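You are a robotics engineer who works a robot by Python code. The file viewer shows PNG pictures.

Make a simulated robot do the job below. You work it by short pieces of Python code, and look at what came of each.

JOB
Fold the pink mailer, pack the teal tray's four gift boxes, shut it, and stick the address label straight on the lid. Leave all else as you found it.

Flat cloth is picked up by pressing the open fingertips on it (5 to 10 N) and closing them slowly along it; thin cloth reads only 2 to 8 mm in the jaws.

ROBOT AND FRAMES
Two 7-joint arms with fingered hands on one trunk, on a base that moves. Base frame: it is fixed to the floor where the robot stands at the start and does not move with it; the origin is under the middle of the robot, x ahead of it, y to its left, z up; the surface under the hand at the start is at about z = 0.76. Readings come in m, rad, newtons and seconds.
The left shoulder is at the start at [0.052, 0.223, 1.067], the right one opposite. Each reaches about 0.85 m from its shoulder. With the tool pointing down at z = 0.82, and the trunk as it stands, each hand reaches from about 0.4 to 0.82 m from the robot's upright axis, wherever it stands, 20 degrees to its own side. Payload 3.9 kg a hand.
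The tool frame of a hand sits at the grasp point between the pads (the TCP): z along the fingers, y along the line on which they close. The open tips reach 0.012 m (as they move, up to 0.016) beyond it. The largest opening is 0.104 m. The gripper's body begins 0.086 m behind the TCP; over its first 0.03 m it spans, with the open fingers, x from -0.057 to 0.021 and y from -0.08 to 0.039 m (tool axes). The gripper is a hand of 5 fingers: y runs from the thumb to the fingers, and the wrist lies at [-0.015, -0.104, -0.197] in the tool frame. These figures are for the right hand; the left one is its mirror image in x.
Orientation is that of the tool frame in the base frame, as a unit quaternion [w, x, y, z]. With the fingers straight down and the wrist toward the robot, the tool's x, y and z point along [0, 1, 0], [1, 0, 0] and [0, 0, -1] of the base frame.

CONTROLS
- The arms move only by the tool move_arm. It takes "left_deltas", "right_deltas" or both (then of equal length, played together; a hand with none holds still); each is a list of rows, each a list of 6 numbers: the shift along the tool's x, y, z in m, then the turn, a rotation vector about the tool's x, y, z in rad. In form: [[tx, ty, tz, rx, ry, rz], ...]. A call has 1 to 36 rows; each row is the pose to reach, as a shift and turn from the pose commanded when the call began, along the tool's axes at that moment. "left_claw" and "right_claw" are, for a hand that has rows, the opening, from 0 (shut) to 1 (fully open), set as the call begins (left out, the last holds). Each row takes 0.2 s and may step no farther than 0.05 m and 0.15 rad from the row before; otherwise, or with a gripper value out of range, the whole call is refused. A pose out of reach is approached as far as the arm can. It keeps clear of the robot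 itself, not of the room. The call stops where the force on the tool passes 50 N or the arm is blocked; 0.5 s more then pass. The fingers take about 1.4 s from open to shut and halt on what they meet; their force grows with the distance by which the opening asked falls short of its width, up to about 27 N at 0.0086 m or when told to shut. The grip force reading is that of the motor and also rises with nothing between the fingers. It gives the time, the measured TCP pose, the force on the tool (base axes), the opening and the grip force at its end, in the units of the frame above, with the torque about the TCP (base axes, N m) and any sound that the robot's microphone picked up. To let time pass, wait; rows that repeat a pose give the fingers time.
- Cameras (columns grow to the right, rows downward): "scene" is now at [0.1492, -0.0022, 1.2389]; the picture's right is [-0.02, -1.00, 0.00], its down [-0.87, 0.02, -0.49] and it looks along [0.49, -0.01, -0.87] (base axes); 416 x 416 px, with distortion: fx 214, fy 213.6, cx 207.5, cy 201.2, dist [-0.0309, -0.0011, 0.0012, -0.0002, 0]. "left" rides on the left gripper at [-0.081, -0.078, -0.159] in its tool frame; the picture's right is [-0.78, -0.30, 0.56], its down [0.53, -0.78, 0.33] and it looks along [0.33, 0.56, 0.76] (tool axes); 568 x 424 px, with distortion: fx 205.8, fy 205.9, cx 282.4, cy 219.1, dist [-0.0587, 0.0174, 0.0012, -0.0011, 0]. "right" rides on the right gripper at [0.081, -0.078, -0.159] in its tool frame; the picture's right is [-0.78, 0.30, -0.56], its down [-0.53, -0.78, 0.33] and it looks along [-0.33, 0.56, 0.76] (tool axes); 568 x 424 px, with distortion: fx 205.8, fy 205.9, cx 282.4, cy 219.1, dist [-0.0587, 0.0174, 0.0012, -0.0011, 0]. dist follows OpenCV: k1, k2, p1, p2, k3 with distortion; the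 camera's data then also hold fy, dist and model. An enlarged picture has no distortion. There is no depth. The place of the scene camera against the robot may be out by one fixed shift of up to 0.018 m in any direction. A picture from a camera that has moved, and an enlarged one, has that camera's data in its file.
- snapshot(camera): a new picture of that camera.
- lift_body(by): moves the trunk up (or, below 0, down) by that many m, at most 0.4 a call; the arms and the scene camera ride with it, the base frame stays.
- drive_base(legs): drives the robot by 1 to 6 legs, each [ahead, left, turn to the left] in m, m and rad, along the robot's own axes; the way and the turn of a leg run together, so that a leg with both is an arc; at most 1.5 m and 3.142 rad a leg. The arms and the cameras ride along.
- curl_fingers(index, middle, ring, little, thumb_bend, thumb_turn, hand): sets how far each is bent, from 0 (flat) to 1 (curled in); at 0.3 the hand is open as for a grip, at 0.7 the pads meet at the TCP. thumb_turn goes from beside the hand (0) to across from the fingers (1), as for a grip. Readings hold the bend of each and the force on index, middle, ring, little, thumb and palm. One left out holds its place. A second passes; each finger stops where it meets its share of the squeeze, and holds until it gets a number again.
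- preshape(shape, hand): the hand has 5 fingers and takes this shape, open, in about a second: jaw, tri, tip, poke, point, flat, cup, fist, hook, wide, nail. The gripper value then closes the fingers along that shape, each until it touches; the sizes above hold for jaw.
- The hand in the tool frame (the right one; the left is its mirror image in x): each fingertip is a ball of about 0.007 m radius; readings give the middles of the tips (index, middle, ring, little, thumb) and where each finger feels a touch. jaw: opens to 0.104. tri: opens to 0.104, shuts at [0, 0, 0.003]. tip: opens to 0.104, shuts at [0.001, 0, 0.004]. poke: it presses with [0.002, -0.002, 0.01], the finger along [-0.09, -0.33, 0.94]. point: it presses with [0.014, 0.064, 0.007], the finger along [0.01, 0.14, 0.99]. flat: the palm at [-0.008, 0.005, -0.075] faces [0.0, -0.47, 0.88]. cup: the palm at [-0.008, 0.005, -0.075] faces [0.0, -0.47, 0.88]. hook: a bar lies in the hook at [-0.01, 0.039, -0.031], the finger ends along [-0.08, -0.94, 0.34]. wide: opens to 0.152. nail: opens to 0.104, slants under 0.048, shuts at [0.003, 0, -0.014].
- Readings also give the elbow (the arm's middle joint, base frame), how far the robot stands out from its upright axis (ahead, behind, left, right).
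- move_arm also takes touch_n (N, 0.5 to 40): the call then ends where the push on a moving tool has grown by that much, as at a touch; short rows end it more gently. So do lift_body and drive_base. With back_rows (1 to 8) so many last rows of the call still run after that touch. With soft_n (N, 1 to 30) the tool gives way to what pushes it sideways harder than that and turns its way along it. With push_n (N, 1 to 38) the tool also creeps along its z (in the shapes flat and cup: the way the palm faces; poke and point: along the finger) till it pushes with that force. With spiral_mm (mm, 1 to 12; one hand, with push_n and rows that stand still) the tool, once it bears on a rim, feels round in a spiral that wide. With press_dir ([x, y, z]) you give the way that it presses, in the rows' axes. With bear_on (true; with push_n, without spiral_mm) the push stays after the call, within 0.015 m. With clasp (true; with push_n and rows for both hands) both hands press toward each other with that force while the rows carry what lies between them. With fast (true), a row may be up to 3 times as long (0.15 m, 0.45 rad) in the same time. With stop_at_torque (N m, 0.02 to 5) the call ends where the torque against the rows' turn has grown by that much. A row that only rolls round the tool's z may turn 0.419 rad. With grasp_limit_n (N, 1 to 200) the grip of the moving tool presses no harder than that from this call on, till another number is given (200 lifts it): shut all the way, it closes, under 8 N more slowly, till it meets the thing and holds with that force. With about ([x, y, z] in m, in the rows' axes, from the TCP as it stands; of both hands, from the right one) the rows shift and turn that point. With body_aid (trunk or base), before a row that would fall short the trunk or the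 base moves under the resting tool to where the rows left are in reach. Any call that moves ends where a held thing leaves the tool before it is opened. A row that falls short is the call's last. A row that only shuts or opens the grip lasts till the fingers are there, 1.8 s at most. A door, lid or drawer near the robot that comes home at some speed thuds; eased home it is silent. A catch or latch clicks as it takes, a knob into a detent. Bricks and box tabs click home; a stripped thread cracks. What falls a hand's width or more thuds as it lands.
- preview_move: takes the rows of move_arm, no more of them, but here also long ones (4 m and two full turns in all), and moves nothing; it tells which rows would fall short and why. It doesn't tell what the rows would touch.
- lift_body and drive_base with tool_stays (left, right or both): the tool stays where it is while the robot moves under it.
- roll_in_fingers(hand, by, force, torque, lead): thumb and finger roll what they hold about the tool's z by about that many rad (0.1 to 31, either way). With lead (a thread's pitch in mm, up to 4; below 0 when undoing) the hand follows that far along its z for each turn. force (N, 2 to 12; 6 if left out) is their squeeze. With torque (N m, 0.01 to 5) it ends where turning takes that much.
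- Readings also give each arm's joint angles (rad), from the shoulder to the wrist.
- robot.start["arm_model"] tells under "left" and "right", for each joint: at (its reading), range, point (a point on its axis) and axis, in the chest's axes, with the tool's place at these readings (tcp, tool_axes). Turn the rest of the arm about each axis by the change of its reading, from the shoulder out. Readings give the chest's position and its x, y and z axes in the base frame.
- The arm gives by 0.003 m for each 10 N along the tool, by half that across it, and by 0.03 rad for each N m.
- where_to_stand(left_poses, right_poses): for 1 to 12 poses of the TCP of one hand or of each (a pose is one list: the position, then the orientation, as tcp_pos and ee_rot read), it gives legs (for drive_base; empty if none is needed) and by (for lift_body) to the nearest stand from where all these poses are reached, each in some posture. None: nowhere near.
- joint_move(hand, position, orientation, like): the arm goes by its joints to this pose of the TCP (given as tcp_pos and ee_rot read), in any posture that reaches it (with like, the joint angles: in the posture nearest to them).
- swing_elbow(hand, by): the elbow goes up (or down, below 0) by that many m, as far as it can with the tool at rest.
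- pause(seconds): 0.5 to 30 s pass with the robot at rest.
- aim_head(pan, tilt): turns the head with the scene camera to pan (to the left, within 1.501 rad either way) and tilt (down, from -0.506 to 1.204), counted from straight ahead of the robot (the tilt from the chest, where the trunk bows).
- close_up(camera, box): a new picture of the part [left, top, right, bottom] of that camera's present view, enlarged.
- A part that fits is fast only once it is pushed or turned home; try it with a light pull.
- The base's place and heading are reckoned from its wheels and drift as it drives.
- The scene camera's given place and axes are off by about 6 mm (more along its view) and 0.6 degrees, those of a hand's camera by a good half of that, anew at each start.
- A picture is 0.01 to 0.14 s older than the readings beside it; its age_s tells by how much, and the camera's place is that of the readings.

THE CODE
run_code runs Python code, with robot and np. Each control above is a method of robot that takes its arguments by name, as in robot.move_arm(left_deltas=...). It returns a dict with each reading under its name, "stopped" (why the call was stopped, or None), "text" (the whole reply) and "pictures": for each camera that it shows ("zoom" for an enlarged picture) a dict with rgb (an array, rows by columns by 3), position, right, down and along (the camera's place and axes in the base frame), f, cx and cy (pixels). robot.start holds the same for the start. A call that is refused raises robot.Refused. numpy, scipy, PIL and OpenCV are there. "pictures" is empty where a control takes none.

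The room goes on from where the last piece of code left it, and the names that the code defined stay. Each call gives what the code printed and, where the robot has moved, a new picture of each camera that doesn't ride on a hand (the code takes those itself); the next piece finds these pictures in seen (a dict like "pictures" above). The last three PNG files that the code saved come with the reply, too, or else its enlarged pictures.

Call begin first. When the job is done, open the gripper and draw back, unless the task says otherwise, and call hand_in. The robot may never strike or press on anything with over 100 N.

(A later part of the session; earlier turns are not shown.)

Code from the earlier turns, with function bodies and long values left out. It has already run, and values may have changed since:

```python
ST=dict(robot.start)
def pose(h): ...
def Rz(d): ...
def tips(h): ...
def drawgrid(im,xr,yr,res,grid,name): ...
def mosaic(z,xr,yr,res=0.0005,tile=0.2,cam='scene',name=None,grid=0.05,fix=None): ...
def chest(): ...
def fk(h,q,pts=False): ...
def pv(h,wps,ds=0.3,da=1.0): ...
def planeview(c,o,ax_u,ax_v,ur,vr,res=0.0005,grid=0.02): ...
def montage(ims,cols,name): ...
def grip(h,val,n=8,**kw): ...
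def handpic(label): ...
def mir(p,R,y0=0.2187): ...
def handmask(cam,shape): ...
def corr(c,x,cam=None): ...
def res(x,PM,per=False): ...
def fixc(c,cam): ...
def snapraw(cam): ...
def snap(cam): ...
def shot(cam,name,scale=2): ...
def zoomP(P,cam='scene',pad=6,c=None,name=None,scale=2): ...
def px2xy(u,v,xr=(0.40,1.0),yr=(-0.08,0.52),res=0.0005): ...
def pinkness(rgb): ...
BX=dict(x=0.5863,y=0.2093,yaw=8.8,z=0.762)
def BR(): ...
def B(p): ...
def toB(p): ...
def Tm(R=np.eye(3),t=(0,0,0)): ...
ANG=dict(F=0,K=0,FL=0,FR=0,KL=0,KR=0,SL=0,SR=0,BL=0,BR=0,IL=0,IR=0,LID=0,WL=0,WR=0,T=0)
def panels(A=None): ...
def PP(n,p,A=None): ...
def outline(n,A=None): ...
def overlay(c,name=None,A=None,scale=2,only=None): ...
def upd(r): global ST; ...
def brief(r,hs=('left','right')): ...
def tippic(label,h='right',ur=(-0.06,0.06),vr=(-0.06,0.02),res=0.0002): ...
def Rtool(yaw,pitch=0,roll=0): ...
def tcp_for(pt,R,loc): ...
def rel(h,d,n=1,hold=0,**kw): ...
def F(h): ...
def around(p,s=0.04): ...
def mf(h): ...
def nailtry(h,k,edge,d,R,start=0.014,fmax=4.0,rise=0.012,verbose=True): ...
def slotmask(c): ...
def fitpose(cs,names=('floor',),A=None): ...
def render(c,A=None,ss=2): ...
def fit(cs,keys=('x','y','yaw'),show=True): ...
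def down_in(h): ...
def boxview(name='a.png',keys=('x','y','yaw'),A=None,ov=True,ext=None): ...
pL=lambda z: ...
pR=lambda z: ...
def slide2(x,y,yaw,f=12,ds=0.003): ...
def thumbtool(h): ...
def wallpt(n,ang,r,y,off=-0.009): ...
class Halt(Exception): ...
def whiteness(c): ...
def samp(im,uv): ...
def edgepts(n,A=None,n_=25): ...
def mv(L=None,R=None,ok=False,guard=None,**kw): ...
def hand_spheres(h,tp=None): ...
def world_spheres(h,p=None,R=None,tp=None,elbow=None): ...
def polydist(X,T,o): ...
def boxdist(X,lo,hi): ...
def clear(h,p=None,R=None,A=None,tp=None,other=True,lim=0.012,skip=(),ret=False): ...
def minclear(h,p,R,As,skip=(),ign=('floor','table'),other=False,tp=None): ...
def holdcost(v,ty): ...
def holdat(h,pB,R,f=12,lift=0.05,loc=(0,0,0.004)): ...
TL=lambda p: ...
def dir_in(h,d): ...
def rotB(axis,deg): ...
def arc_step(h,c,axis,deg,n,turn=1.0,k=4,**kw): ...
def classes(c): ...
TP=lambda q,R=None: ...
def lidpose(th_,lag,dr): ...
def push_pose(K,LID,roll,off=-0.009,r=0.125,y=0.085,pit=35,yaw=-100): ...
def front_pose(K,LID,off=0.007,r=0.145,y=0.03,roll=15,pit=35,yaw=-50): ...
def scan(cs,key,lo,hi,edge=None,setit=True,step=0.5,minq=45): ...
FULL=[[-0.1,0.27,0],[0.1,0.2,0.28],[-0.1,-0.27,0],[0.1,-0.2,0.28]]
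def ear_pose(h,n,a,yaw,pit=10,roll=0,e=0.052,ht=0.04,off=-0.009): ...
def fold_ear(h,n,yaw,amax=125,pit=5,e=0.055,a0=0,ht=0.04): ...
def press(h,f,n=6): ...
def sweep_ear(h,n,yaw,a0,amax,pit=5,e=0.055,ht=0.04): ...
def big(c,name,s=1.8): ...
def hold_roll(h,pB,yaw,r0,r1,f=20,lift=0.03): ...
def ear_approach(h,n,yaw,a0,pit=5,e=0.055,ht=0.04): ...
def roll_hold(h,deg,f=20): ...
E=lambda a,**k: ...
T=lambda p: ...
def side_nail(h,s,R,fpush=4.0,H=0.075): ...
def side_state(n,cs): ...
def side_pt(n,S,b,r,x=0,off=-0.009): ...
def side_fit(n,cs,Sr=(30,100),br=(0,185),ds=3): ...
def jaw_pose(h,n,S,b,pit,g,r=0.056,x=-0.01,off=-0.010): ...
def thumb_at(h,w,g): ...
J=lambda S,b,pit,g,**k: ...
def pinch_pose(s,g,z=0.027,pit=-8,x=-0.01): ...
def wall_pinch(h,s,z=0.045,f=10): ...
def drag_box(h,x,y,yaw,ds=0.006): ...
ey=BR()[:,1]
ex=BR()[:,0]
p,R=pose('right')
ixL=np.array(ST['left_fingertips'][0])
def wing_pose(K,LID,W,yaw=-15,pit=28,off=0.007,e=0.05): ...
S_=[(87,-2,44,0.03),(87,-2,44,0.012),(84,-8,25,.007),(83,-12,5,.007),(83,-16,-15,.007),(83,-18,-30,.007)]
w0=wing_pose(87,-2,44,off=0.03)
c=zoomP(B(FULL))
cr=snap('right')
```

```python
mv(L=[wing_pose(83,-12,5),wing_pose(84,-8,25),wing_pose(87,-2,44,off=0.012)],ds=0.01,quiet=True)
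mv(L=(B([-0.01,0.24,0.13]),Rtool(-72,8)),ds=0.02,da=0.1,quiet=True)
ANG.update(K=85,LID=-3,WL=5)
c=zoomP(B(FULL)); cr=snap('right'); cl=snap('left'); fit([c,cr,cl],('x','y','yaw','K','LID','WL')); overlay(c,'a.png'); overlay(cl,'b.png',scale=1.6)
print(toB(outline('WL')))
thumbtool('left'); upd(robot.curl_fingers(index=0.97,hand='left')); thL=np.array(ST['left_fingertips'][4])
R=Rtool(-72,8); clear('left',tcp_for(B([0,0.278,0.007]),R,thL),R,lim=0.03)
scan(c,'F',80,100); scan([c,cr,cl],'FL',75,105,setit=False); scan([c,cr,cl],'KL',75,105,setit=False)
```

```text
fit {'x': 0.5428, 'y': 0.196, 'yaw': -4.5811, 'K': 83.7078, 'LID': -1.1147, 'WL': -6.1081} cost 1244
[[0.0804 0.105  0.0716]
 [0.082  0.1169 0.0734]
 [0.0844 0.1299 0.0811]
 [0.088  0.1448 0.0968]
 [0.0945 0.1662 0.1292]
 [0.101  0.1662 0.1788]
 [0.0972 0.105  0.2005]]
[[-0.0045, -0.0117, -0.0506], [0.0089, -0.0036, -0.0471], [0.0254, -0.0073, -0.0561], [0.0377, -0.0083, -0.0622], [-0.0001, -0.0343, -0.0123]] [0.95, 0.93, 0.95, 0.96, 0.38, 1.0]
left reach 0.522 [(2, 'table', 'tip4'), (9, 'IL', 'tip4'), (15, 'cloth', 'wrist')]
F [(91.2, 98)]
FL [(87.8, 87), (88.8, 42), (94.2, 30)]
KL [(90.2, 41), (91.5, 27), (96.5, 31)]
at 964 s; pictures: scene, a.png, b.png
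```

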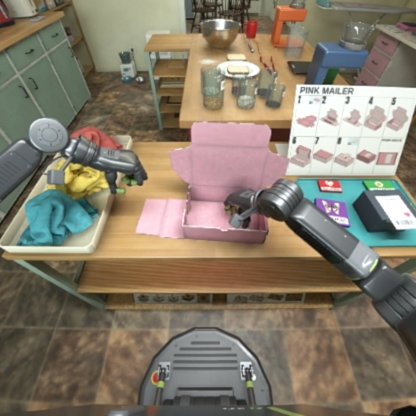

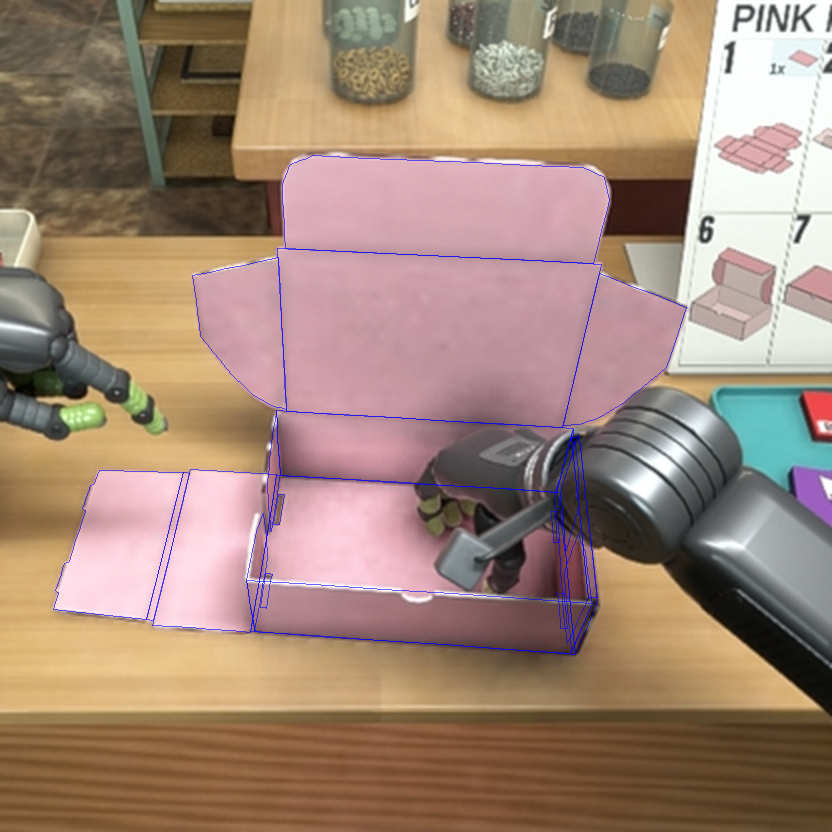

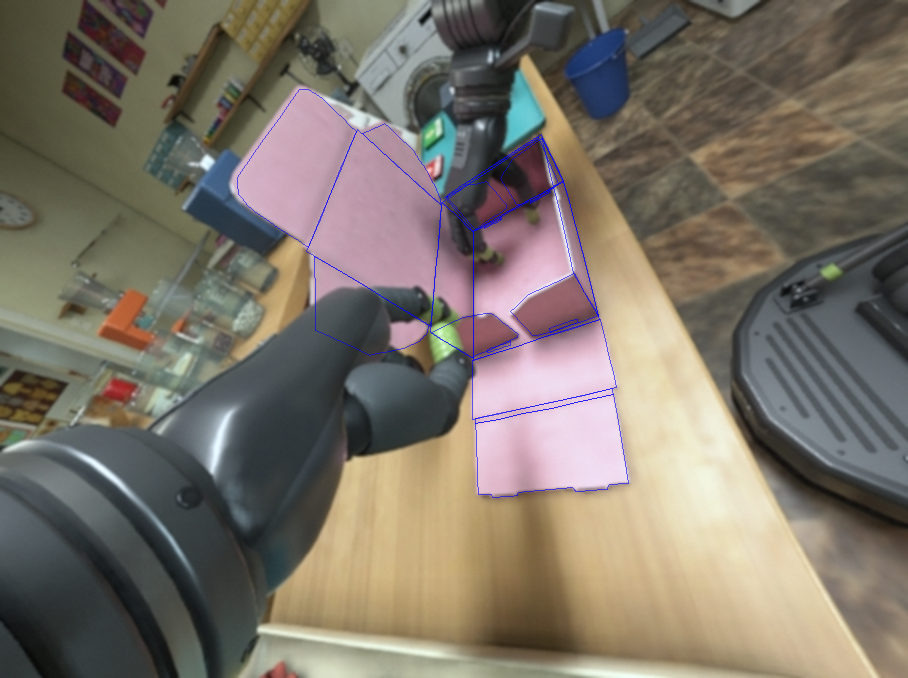

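```python
ANG.update(FL=88,KL=91)
R=Rtool(-72,8); mv(L=(tcp_for(B([0,0.278,0.05]),R,thL),R),ds=0.02,quiet=True)
side_nail('left',1,R)
SVL=[[-0.08,0.28,0],[0.08,0.28,0.1],[-0.08,0.08,0],[0.08,0.08,0.14],[-0.08,0.28,0.1]]
c=zoomP(B(SVL)); big(c,'a.png',2); big(zoomP(B(SVL),'left'),'b.png',1.5)
```

```text
edge [-0.0017  0.2688  0.0045] [-0.0358  2.8262  2.05  ]
[0.0007 0.2704 0.0149] [-0.1428  3.9111 -0.12  ] [0.0, 0.0, 0.1, 0.0, 5.9, 0.0] None
[0.002  0.2669 0.0295] [-0.1277  3.9725  0.23  ] [0.0, 0.0, 0.0, 0.0, 4.9, 0.0] None
[0.0011 0.2637 0.0403] [ 0.2209  2.8768 -0.15  ] [0.0, 0.1, 0.0, 0.0, 4.3, 0.0] None
[0.0005 0.2592 0.0527] [0.3267 2.1831 0.33  ] [0.0, 0.0, 0.0, 0.1, 3.4, 0.0] None
[-0.0002  0.2552  0.0635] [-0.3787  2.0965  0.12  ] [0.0, 0.0, 0.1, 0.1, 3.4, 0.0] None
[0.0004 0.2507 0.0725] [ 0.0891  1.8932 -0.24  ] [0.1, 0.0, 0.0, 0.0, 3.0, 0.0] None
[0.0007 0.2467 0.0796] [0.2147 1.7026 0.1   ] [0.0, 0.0, 0.0, 0.0, 2.8, 0.0] None
at 989 s; pictures: scene, a.png, b.png
```

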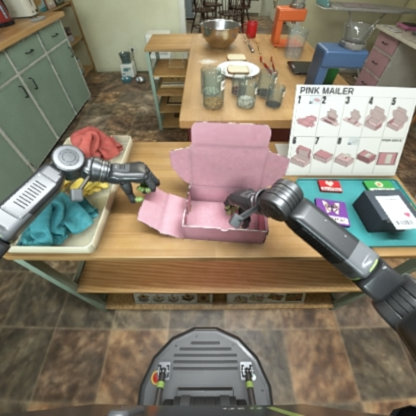

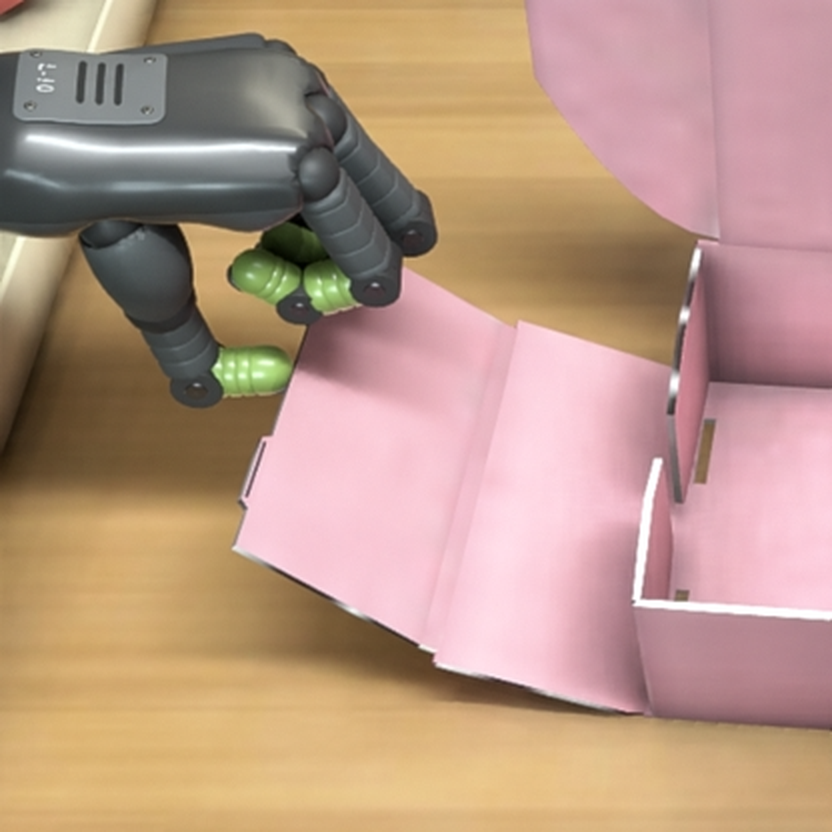

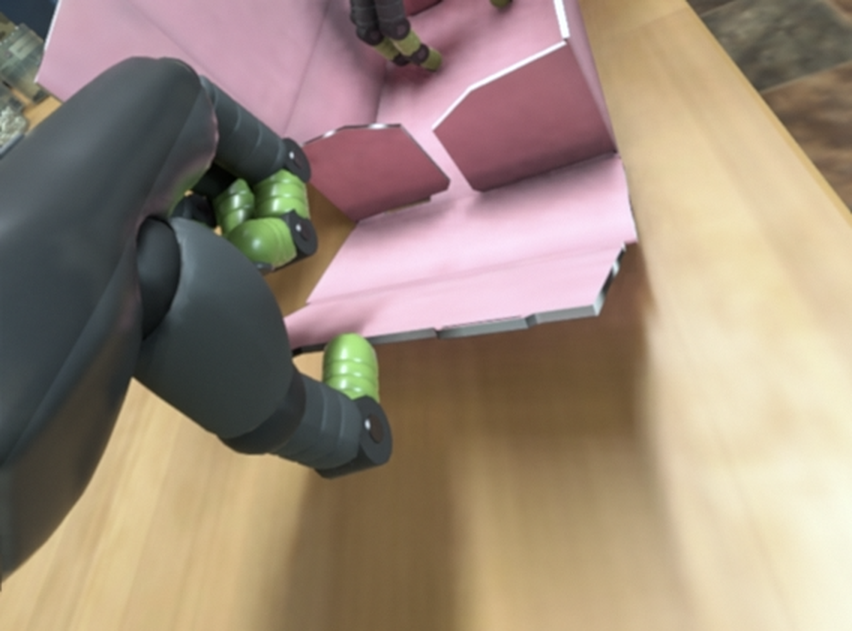

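```python
RtL=pose('left')[1]; Rt2=Rtool(-82,22)
seq=((55,55,Rtool(-76,22)),(70,55,Rtool(-80,22)),(82,55,Rt2),(90,58,Rt2),(90,72,Rt2),(90,85,Rtool(-82,16)))
for S,b,R_ in seq[2:]:
    q=side_pt('L',S,b,0.058,-0.004); print(toB(q),end=' '); clear('left',tcp_for(q,R_,thL),R_,{'SL':S,'BL':b/2,'IL':b/2},lim=0.02,skip=('tip4','th'))
for y,z in((0.237,0.087),(0.228,0.093),(0.21,0.101),(0.19,0.108),(0.168,0.116)):
    mv(L=(tcp_for(B([0,y,z]),RtL,thL),RtL),ds=0.004,guard=6,hold=2,quiet=True); print(toB(tips('left')[4]),mf('left')@BR(),ST['left_finger forces'])
    if ST['left_finger forces'][4]<0.3: raise Halt('lost')
for S,b,R_ in seq:
    q=side_pt('L',S,b,0.058,-0.004)
    mv(L=(tcp_for(q,R_,thL),R_),ds=0.004,guard=5,hold=2,quiet=True); print(S,b,toB(tips('left')[4]),mf('left')@BR(),ST['left_finger forces'])
A={'SL':90,'BL':42,'IL':42}
SVL=[[-0.08,0.2,0],[0.08,0.2,0.1],[-0.08,0.02,0],[0.08,0.02,0.14],[-0.08,0.2,0.1]]
c=zoomP(B(SVL)); overlay(c,'a.png',A); overlay(zoomP(B(SVL),'right'),'b.png',A,1.5)
```

```text
[-0.004   0.0879  0.1226] left reach 0.486 []
[-0.004   0.0689  0.1152] left reach 0.490 []
[-0.004   0.0604  0.1029] left reach 0.494 []
[-0.004   0.0553  0.0901] left reach 0.498 [(10, 'other:palm', 'f1')]
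[-0.0001  0.2383  0.0889] [-0.0582  3.3561  1.4   ] [0.0, 0.0, 0.0, 0.0, 4.2, 0.0]
[0.0002 0.2281 0.0931] [-0.4163  3.3173  1.67  ] [0.0, 0.0, 0.1, 0.0, 3.9, 0.0]
[-0.0008  0.2097  0.0988] [0.223  2.4757 1.83  ] [0.1, 0.1, 0.0, 0.0, 2.1, 0.0]
[0.0011 0.1911 0.1087] [-0.0895  1.618   0.95  ] [0.0, 0.0, 0.0, 0.1, 1.3, 0.0]
[0.0016 0.1663 0.115 ] [0.2666 1.3055 0.48  ] [0.0, 0.1, 0.0, 0.0, 1.5, 0.1]
55 55 [-0.0052  0.146   0.1214] [-0.1234  1.1639  0.67  ] [0.1, 0.0, 0.0, 0.1, 1.4, 0.0]
70 55 [-0.005   0.1135  0.1247] [-0.4941  0.2814 -0.07  ] [0.0, 0.0, 0.1, 0.0, 0.9, 0.0]
82 55 [-0.0032  0.0871  0.1224] [0.2312 0.8712 0.7   ] [0.0, 0.1, 0.0, 0.1, 0.8, 0.0]
90 58 [-0.0059  0.0688  0.1148] [0.6853 0.8374 0.95  ] [0.0, 0.0, 0.1, 0.1, 1.4, 0.0]
90 72 [-0.0018  0.0605  0.1023] [-0.225   1.0554  1.47  ] [0.0, 0.0, 0.0, 0.0, 1.3, 0.0]
90 85 [-0.0048  0.0538  0.0894] [-0.0368  0.9601  1.47  ] [0.0, 0.0, 0.0, 0.0, 1.4, 0.0]
at 1009 s; pictures: scene, a.png, b.png
```

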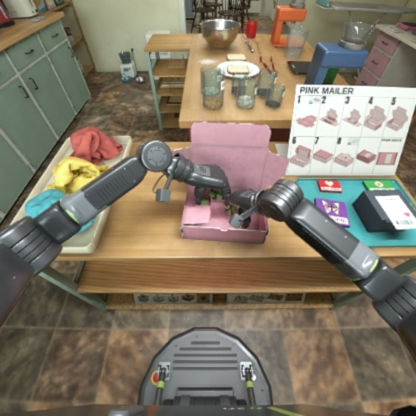

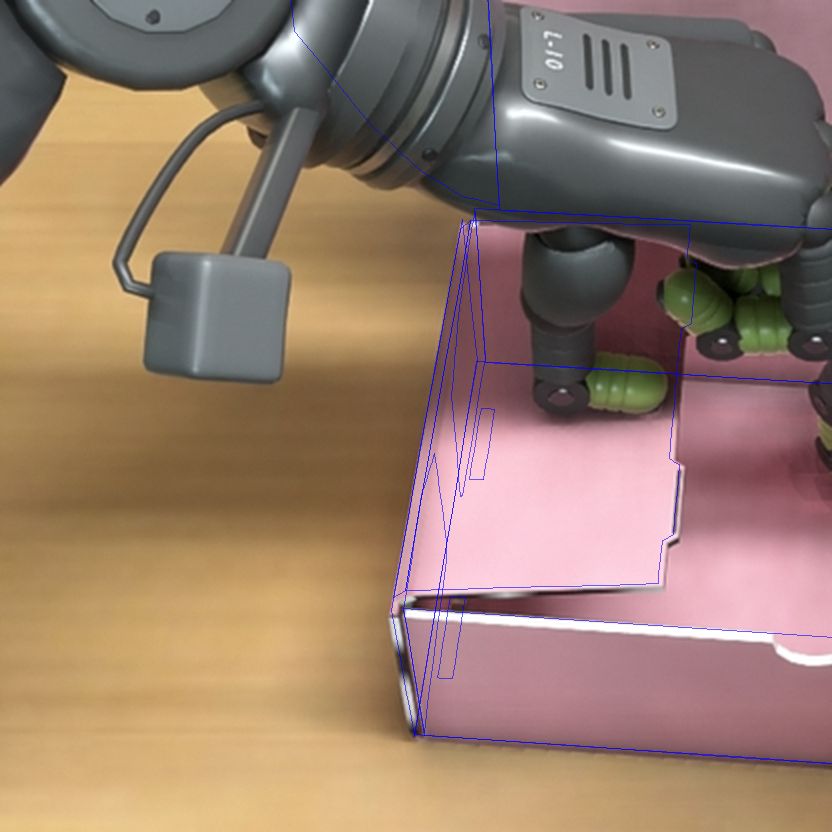

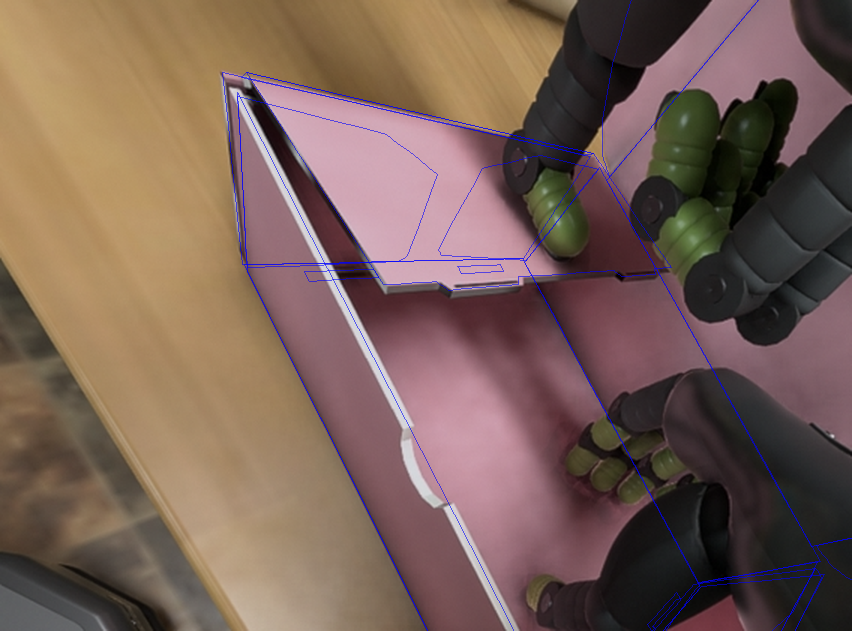

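```python
W=[(tcp_for(side_pt('L',S,b,0.06,-0.004),Rt2,thL),Rt2) for S,b in((90,65),(85,45),(70,35),(55,30),(45,25))]
mv(L=W,ds=0.006,guard=5,hold=1,quiet=True)
p,R=pose('left'); mv(L=[(p+BR()[:,1]*0.02+[0,0,0.005],R),(p+BR()[:,1]*0.04+[0,0,0.05],Rtool(-85,10))],ds=0.01,quiet=True)
upd(robot.preshape(shape='jaw',hand='left')); upd(robot.pause(seconds=1.0)); grip('left',0.62,5,grasp_limit_n=12)
SV2L=[[-0.08,0.24,0],[0.08,0.24,0.14],[-0.08,0.06,0],[0.08,0.06,0.14],[-0.08,0.24,0.14]]
c=zoomP(B(FULL)); ANG.update(SL=67,BL=22,IL=22); fit(c)
c=zoomP(B(SV2L)); side_fit('L',[c,zoomP(B(SV2L),'left'),zoomP(B(SV2L),'right')],(50,85),(20,70))
J=lambda S,b,pit,g,**k:jaw_pose('left','L',S,b,pit,g,**k)
mv(L=[J(67,44,25,.62,off=-0.03,r=0.075),J(67,44,25,.62,off=-0.02)],ds=0.012,quiet=True)
for S,b,pit,g in((70,48,25,.62),(82,55,25,.62),(90,60,25,.62),(90,75,25,.62),(90,90,20,.6),(90,105,12,.55),(90,120,4,.5)):
    mv(L=J(S,b,pit,g),ds=0.004,guard=6,hold=3,quiet=True,left_claw=g); print(S,b,toB(tips('left')[[1,4]]).ravel(),mf('left')@BR(),ST['left_finger forces'])
    if max(ST['left_finger forces'])>4: raise Halt('force')
for S,b,pit,g in((90,128,1,.475),(90,136,-2,.44),(90,144,-4,.395),(90,151,-6,.345),(90,158,-7,.29),(90,164,-8,.24)):
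    mv(L=J(S,b,pit,g,r=0.054,off=-0.009),ds=0.004,guard=9,hold=3,quiet=True,left_claw=g); print(S,b,toB(tips('left')[[1,4]]).ravel(),mf('left')@BR(),ST['left_finger forces'],ST['left_gripper_width'])
    if max(ST['left_finger forces'])>6: break
A={'SL':90,'BL':82,'IL':82}
c=zoomP(B(SVL)); overlay(c,'a.png',A); overlay(zoomP(B([[-0.08,0.12,0],[0.08,0.12,0.08],[-0.08,0.06,0],[0.08,0.06,0.0],[-0.08,0.12,0.08]]),'right'),'b.png',A,1.8)
```

```text
fit {'x': 0.5434, 'y': 0.1952, 'yaw': -4.5914} cost 362
side L [96.  67.  47.5]
70 48 [ 0.0017  0.1238  0.126  -0.0085  0.1958  0.0934] [-0.107   0.5833  0.11  ] [0.1, 0.0, 0.1, 0.0, 0.0, 0.0]
82 55 [ 0.0006  0.0889  0.1206 -0.0105  0.161   0.0885] [-0.0062  0.7018  0.22  ] [0.4, 0.0, 0.0, 0.1, 0.1, 0.1]
90 60 [ 0.0008  0.0713  0.114  -0.0095  0.1435  0.0819] [0.3385 0.1576 0.33  ] [0.2, 0.2, 0.1, 0.0, 0.0, 0.0]
90 75 [ 0.0002  0.0612  0.1004 -0.0104  0.133   0.0673] [-0.2748  0.299   1.04  ] [0.1, 0.9, 0.0, 0.1, 0.0, 0.0]
90 90 [ 0.0011  0.0563  0.0852 -0.0109  0.1293  0.0596] [-0.3475  0.7044  1.22  ] [0.1, 1.5, 0.0, 0.0, 0.0, 0.1]
90 105 [ 0.0007  0.055   0.0703 -0.0105  0.1262  0.0565] [-0.327   0.0741  1.57  ] [0.1, 1.2, 0.1, 0.1, 0.1, 0.0]
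stopped in row 4 (left hand): the force on the tool changed by as much as was asked; the commanded pose now lies on the row's line, as far along as the tool got
  left [0.5422 0.2915 0.8243] F [0.2, 2.8, 1.9] w 0.0465 ff [1.1, 0.6, 0.0, 0.1, 2.9, 0.0]
  right [0.5381 0.1581 0.7743] F [0.3, 0.1, 21.4] w 0.0527 ff [5.4, 2.4, 0.0, 0.0, 13.9, 0.0]
Traceback (most recent call last):
  File "code107", line 12, in <module>
    mv(L=J(S,b,pit,g),ds=0.004,guard=6,hold=3,quiet=True,left_claw=g); print(S,b,toB(tips('left')[[1,4]]).ravel(),mf('left')@BR(),ST['left_finger forces'])
    ~~^^^^^^^^^^^^^^^^^^^^^^^^^^^^^^^^^^^^^^^^^^^^^^^^^^^^^^^^^^^^^^^
  File "code49", line 7, in mv
    if s and (guard or 'as much as was asked' not in s): brief(r); raise Halt(s)
                                                                   ^^^^^^^^^^^^^
Halt: stopped in row 4 (left hand): the force on the tool changed by as much as was asked; the commanded pose now lies on the row's line, as far along as the tool got
at 1040 s; pictures: scene, 1090_zoom.png, 1092_zoom.png, 1094_zoom.png
```

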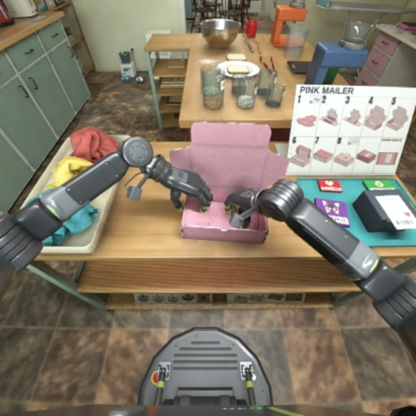

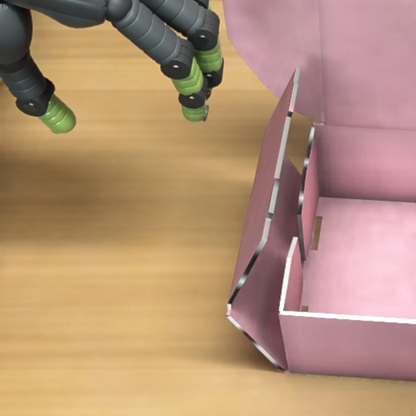

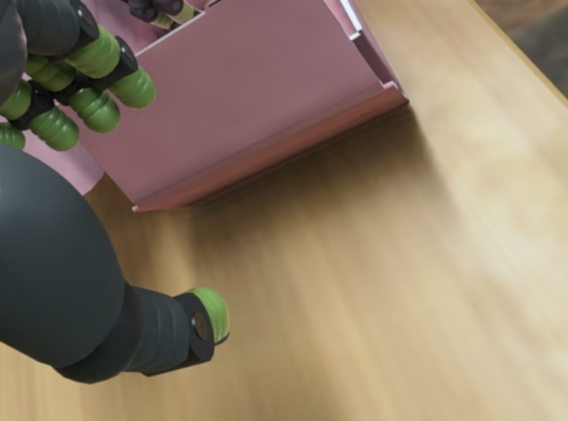

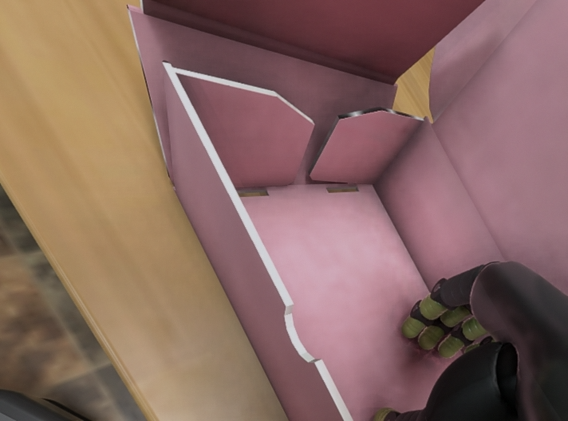

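```python
print(toB(tips('left')[[1,4]]))
A={'SL':90,'BL':56,'IL':56}
c=zoomP(B(SVL)); overlay(c,'a.png',A); overlay(zoomP(B([[-0.08,0.12,0],[0.08,0.12,0.08],[-0.08,0.03,0],[0.08,0.03,0.07],[-0.08,0.12,0.08]]),'right'),'b.png',A,1.8)
```

```text
[[ 0.0022  0.0664  0.0629]
 [-0.0103  0.1258  0.0553]]
at 1040 s; pictures: a.png, b.png
```

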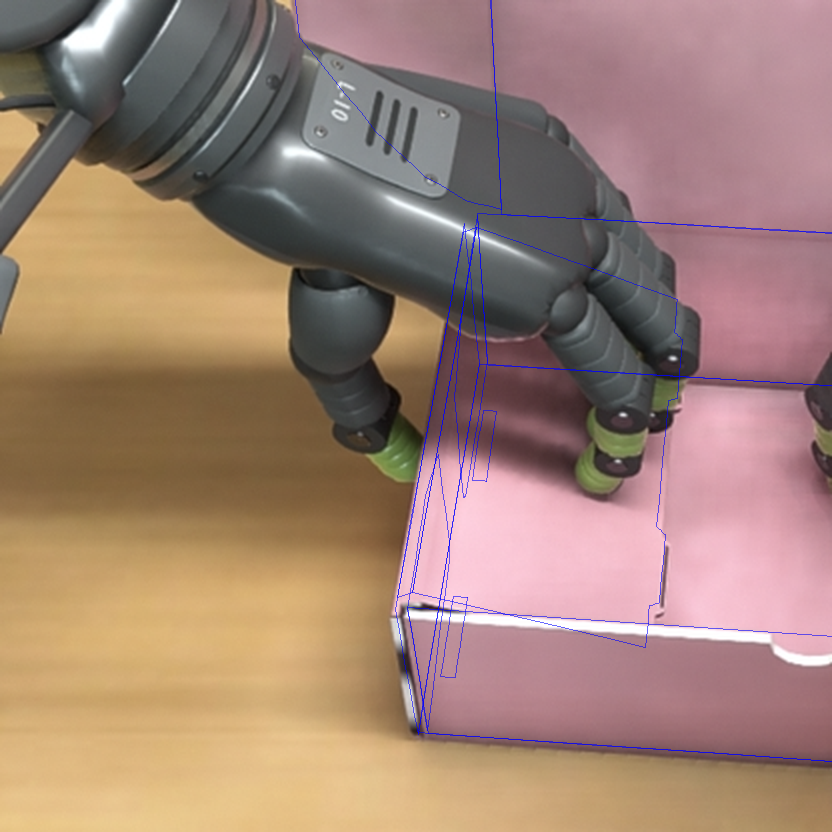

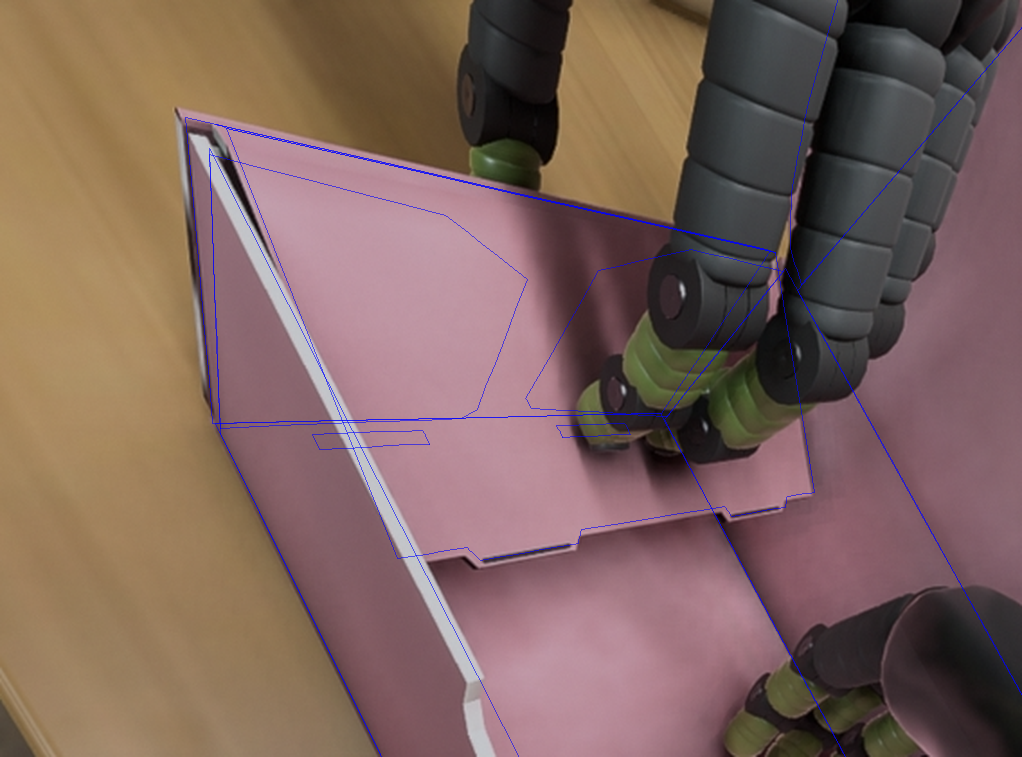

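```python
ey=BR()[:,1]; sh=lambda w:(w[0]+ey*0.002,w[1])
for S,b,pit,g in((90,120,4,.49),(90,128,1,.47),(90,136,-2,.44),(90,144,-4,.395),(90,151,-6,.345),(90,158,-7,.29),(90,164,-8,.24)):
    mv(L=sh(J(S,b,pit,g,r=0.054,off=-0.009)),ds=0.004,guard=10,hold=3,quiet=True,left_claw=g); print(S,b,toB(tips('left')[[1,4]]).ravel(),mf('left')@BR(),ST['left_finger forces'],ST['left_gripper_width'])
    if max(ST['left_finger forces'])>7: raise Halt('force')
for g in(0.19,0.15,0.11,0.07):
    w=pinch_pose(1,g); r=mv(L=(w[0]+ey*0.001,w[1]),ds=0.003,hold=4,quiet=True,left_claw=g,grasp_limit_n=25); print(g,toB(tips('left')[[1,4]]).ravel(),mf('left')@BR(),ST['left_finger forces'],ST['left_gripper_width'])
A={'SL':90,'BL':90,'IL':90}
overlay(zoomP(B([[-0.08,0.12,0],[0.08,0.12,0.08],[-0.08,0.06,0],[0.08,0.06,0.0],[-0.08,0.12,0.08]]),'right'),'b.png',A,1.8)
```

```text
90 120 [ 0.0012  0.0575  0.0553 -0.0102  0.1261  0.0514] [0.0917 0.1077 1.65  ] [0.0, 1.3, 0.0, 0.1, 0.4, 0.0] 0.0521
90 128 [ 0.0013  0.0668  0.0484 -0.0102  0.1258  0.0489] [ 0.6982 -0.0743  2.03  ] [0.6, 1.0, 0.2, 0.1, 0.2, 0.0] 0.0447
90 136 [ 0.0026  0.0704  0.0421 -0.0097  0.1307  0.0455] [-0.2993 -0.3952  1.47  ] [0.3, 1.2, 0.0, 0.0, 0.0, 0.1] 0.0455
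90 144 [ 0.0004  0.0715  0.0349 -0.0108  0.1283  0.0397] [ 0.2665 -0.5705  1.6   ] [0.7, 0.8, 0.0, 0.0, 0.1, 0.0] 0.0402
90 151 [ 0.0005  0.0802  0.031  -0.0112  0.1273  0.0368] [-0.0193 -0.8844  0.86  ] [1.2, 0.4, 0.1, 0.0, 0.0, 0.0] 0.0343
90 158 [ 0.0015  0.0855  0.0279 -0.0097  0.1267  0.0336] [-0.3846  0.7918  2.05  ] [1.5, 0.0, 0.0, 0.0, 0.7, 0.0] 0.0298
90 164 [-0.0002  0.0876  0.0256 -0.0101  0.1247  0.0311] [ 0.0658 -0.1954  3.21  ] [2.8, 0.5, 0.3, 0.1, 2.2, 0.0] 0.0266
0.19 [ 0.0004  0.0894  0.0253 -0.0097  0.1252  0.0318] [-0.7681 -0.8041  4.72  ] [6.3, 2.4, 0.5, 0.0, 7.1, 0.0] 0.0224
0.15 [ 0.0005  0.0962  0.0245 -0.0104  0.1251  0.0302] [-1.7645 -1.0145  3.98  ] [7.0, 2.3, 1.9, 0.1, 9.9, 0.0] 0.0205
!! heard: click, click
0.11 [ 0.0018  0.1033  0.0242 -0.0084  0.1246  0.0278] [-0.6092  2.5895  2.    ] [2.1, 0.0, 0.0, 0.0, 4.4, 0.0] 0.0139
0.07 [ 0.0008  0.103   0.0269 -0.0084  0.1237  0.0295] [-0.1146  1.927  -0.06  ] [3.3, 0.7, 0.3, 0.0, 6.4, 0.0] 0.0104
at 1057 s; pictures: scene, b.png
```

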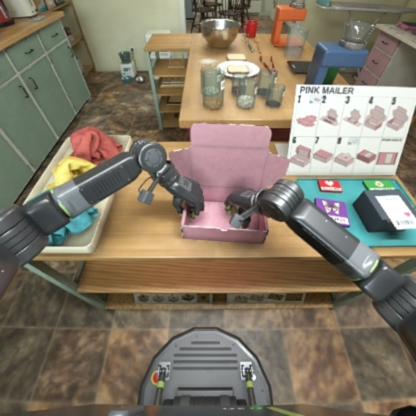

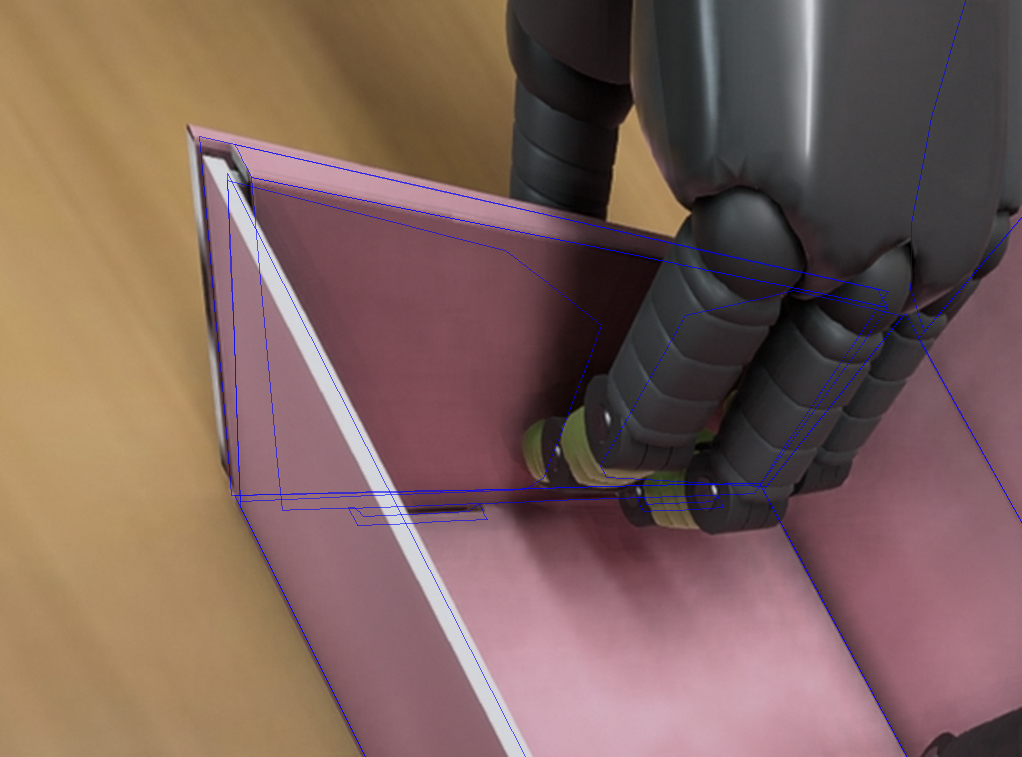

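```python
import inspect
print(pose('left')); print(pose('right')); print(BX, ANG)
```

```text
(array([0.543 , 0.3093, 0.793 ]), array([[ 0.9968, -0.0792,  0.0135],
       [-0.0803, -0.9873,  0.1372],
       [ 0.0025, -0.1379, -0.9904]]))
(array([0.5392, 0.159 , 0.7752]), array([[-0.5062,  0.8624,  0.0074],
       [ 0.8624,  0.5062,  0.005 ],
       [ 0.0005,  0.0089, -1.    ]]))
{'x': 0.5433959696186965, 'y': 0.1952368527389576, 'yaw': -4.591409127384872, 'z': 0.762} {'F': 91.2, 'K': 83.70778697087377, 'FL': 88, 'FR': 90, 'KL': 91, 'KR': 90, 'SL': np.float64(67.0), 'SR': 90, 'BL': np.float64(23.75), 'BR': 90, 'IL': np.float64(23.75), 'IR': 90, 'LID': -1.114722812458048, 'WL': -6.108132562212349, 'WR': 1, 'T': 3.0794781049309488}
at 1057 s; pictures: none, as the robot has not moved
```

```python
grip('left',0.15,6); grip('left',0.3,6)
print(tips('left'))
p,R=pose('left')
mv(L=[(p+np.array([0,0,0.09]),R)],ds=0.008,guard=12)
ANG.update(SL=90,BL=90,IL=90,FL=90,KL=90)
p,R=pose('right')
mv(R=[(p+np.array([0,0,0.03]),R)],ds=0.006)
print(clear('right'))
c=zoomP(B(FULL),name='a.png')
```

```text
!! heard: click, click, click, click
[[0.5344 0.2895 0.7856]
 [0.5508 0.287  0.7857]
 [0.5674 0.285  0.79  ]
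 [0.5817 0.2804 0.8021]
 [0.5439 0.3329 0.7935]]
  left [0.5425 0.3099 0.8836] F [-0.6, 0.1, -0.5] w 0.0315 ff [0.1, 0.0, 0.0, 0.1, 0.0, 0.0]
  right [0.537  0.1559 0.7912] F [-0.5, 0.5, -0.4] w 0.0519 ff [0.0, 0.0, 0.1, 0.0, 0.1, 0.0]
right reach 0.403 []
None
at 1068 s; pictures: scene, a.png
```

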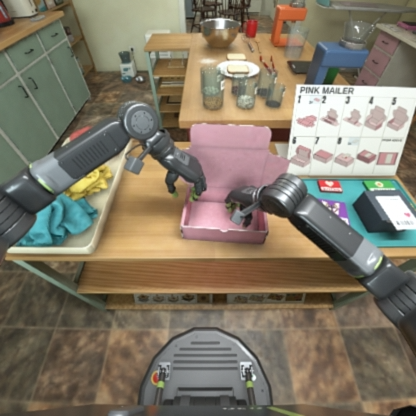

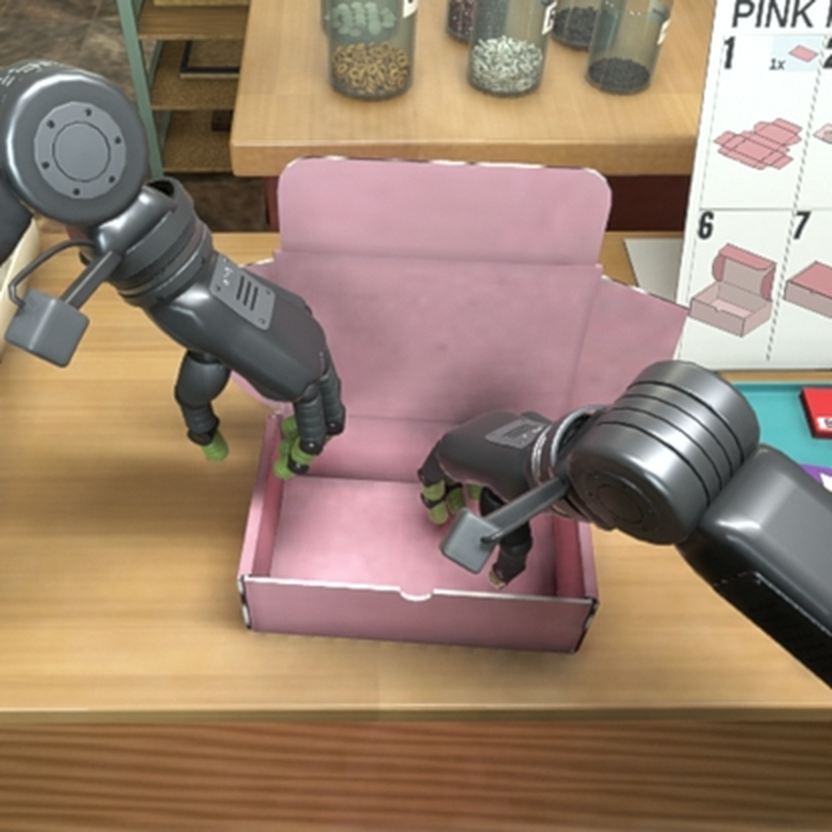

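```python
p,R=pose('right')
mv(R=[(p+np.array([0,0,0.10]),R)],ds=0.012,guard=10)
c=zoomP(B(FULL),name='a.png')
fit([c]); overlay(c,'a.png')
shot('right','b.png'); shot('left','c.png')
```

```text
  right [0.5377 0.1572 0.891 ] F [0.2, -0.1, -0.4] w 0.0519 ff [0.0, 0.1, 0.1, 0.1, 0.1, 0.0]
fit {'x': 0.5426, 'y': 0.1963, 'yaw': -4.5368} cost 376
at 1072 s; pictures: scene, a.png, b.png, c.png
```

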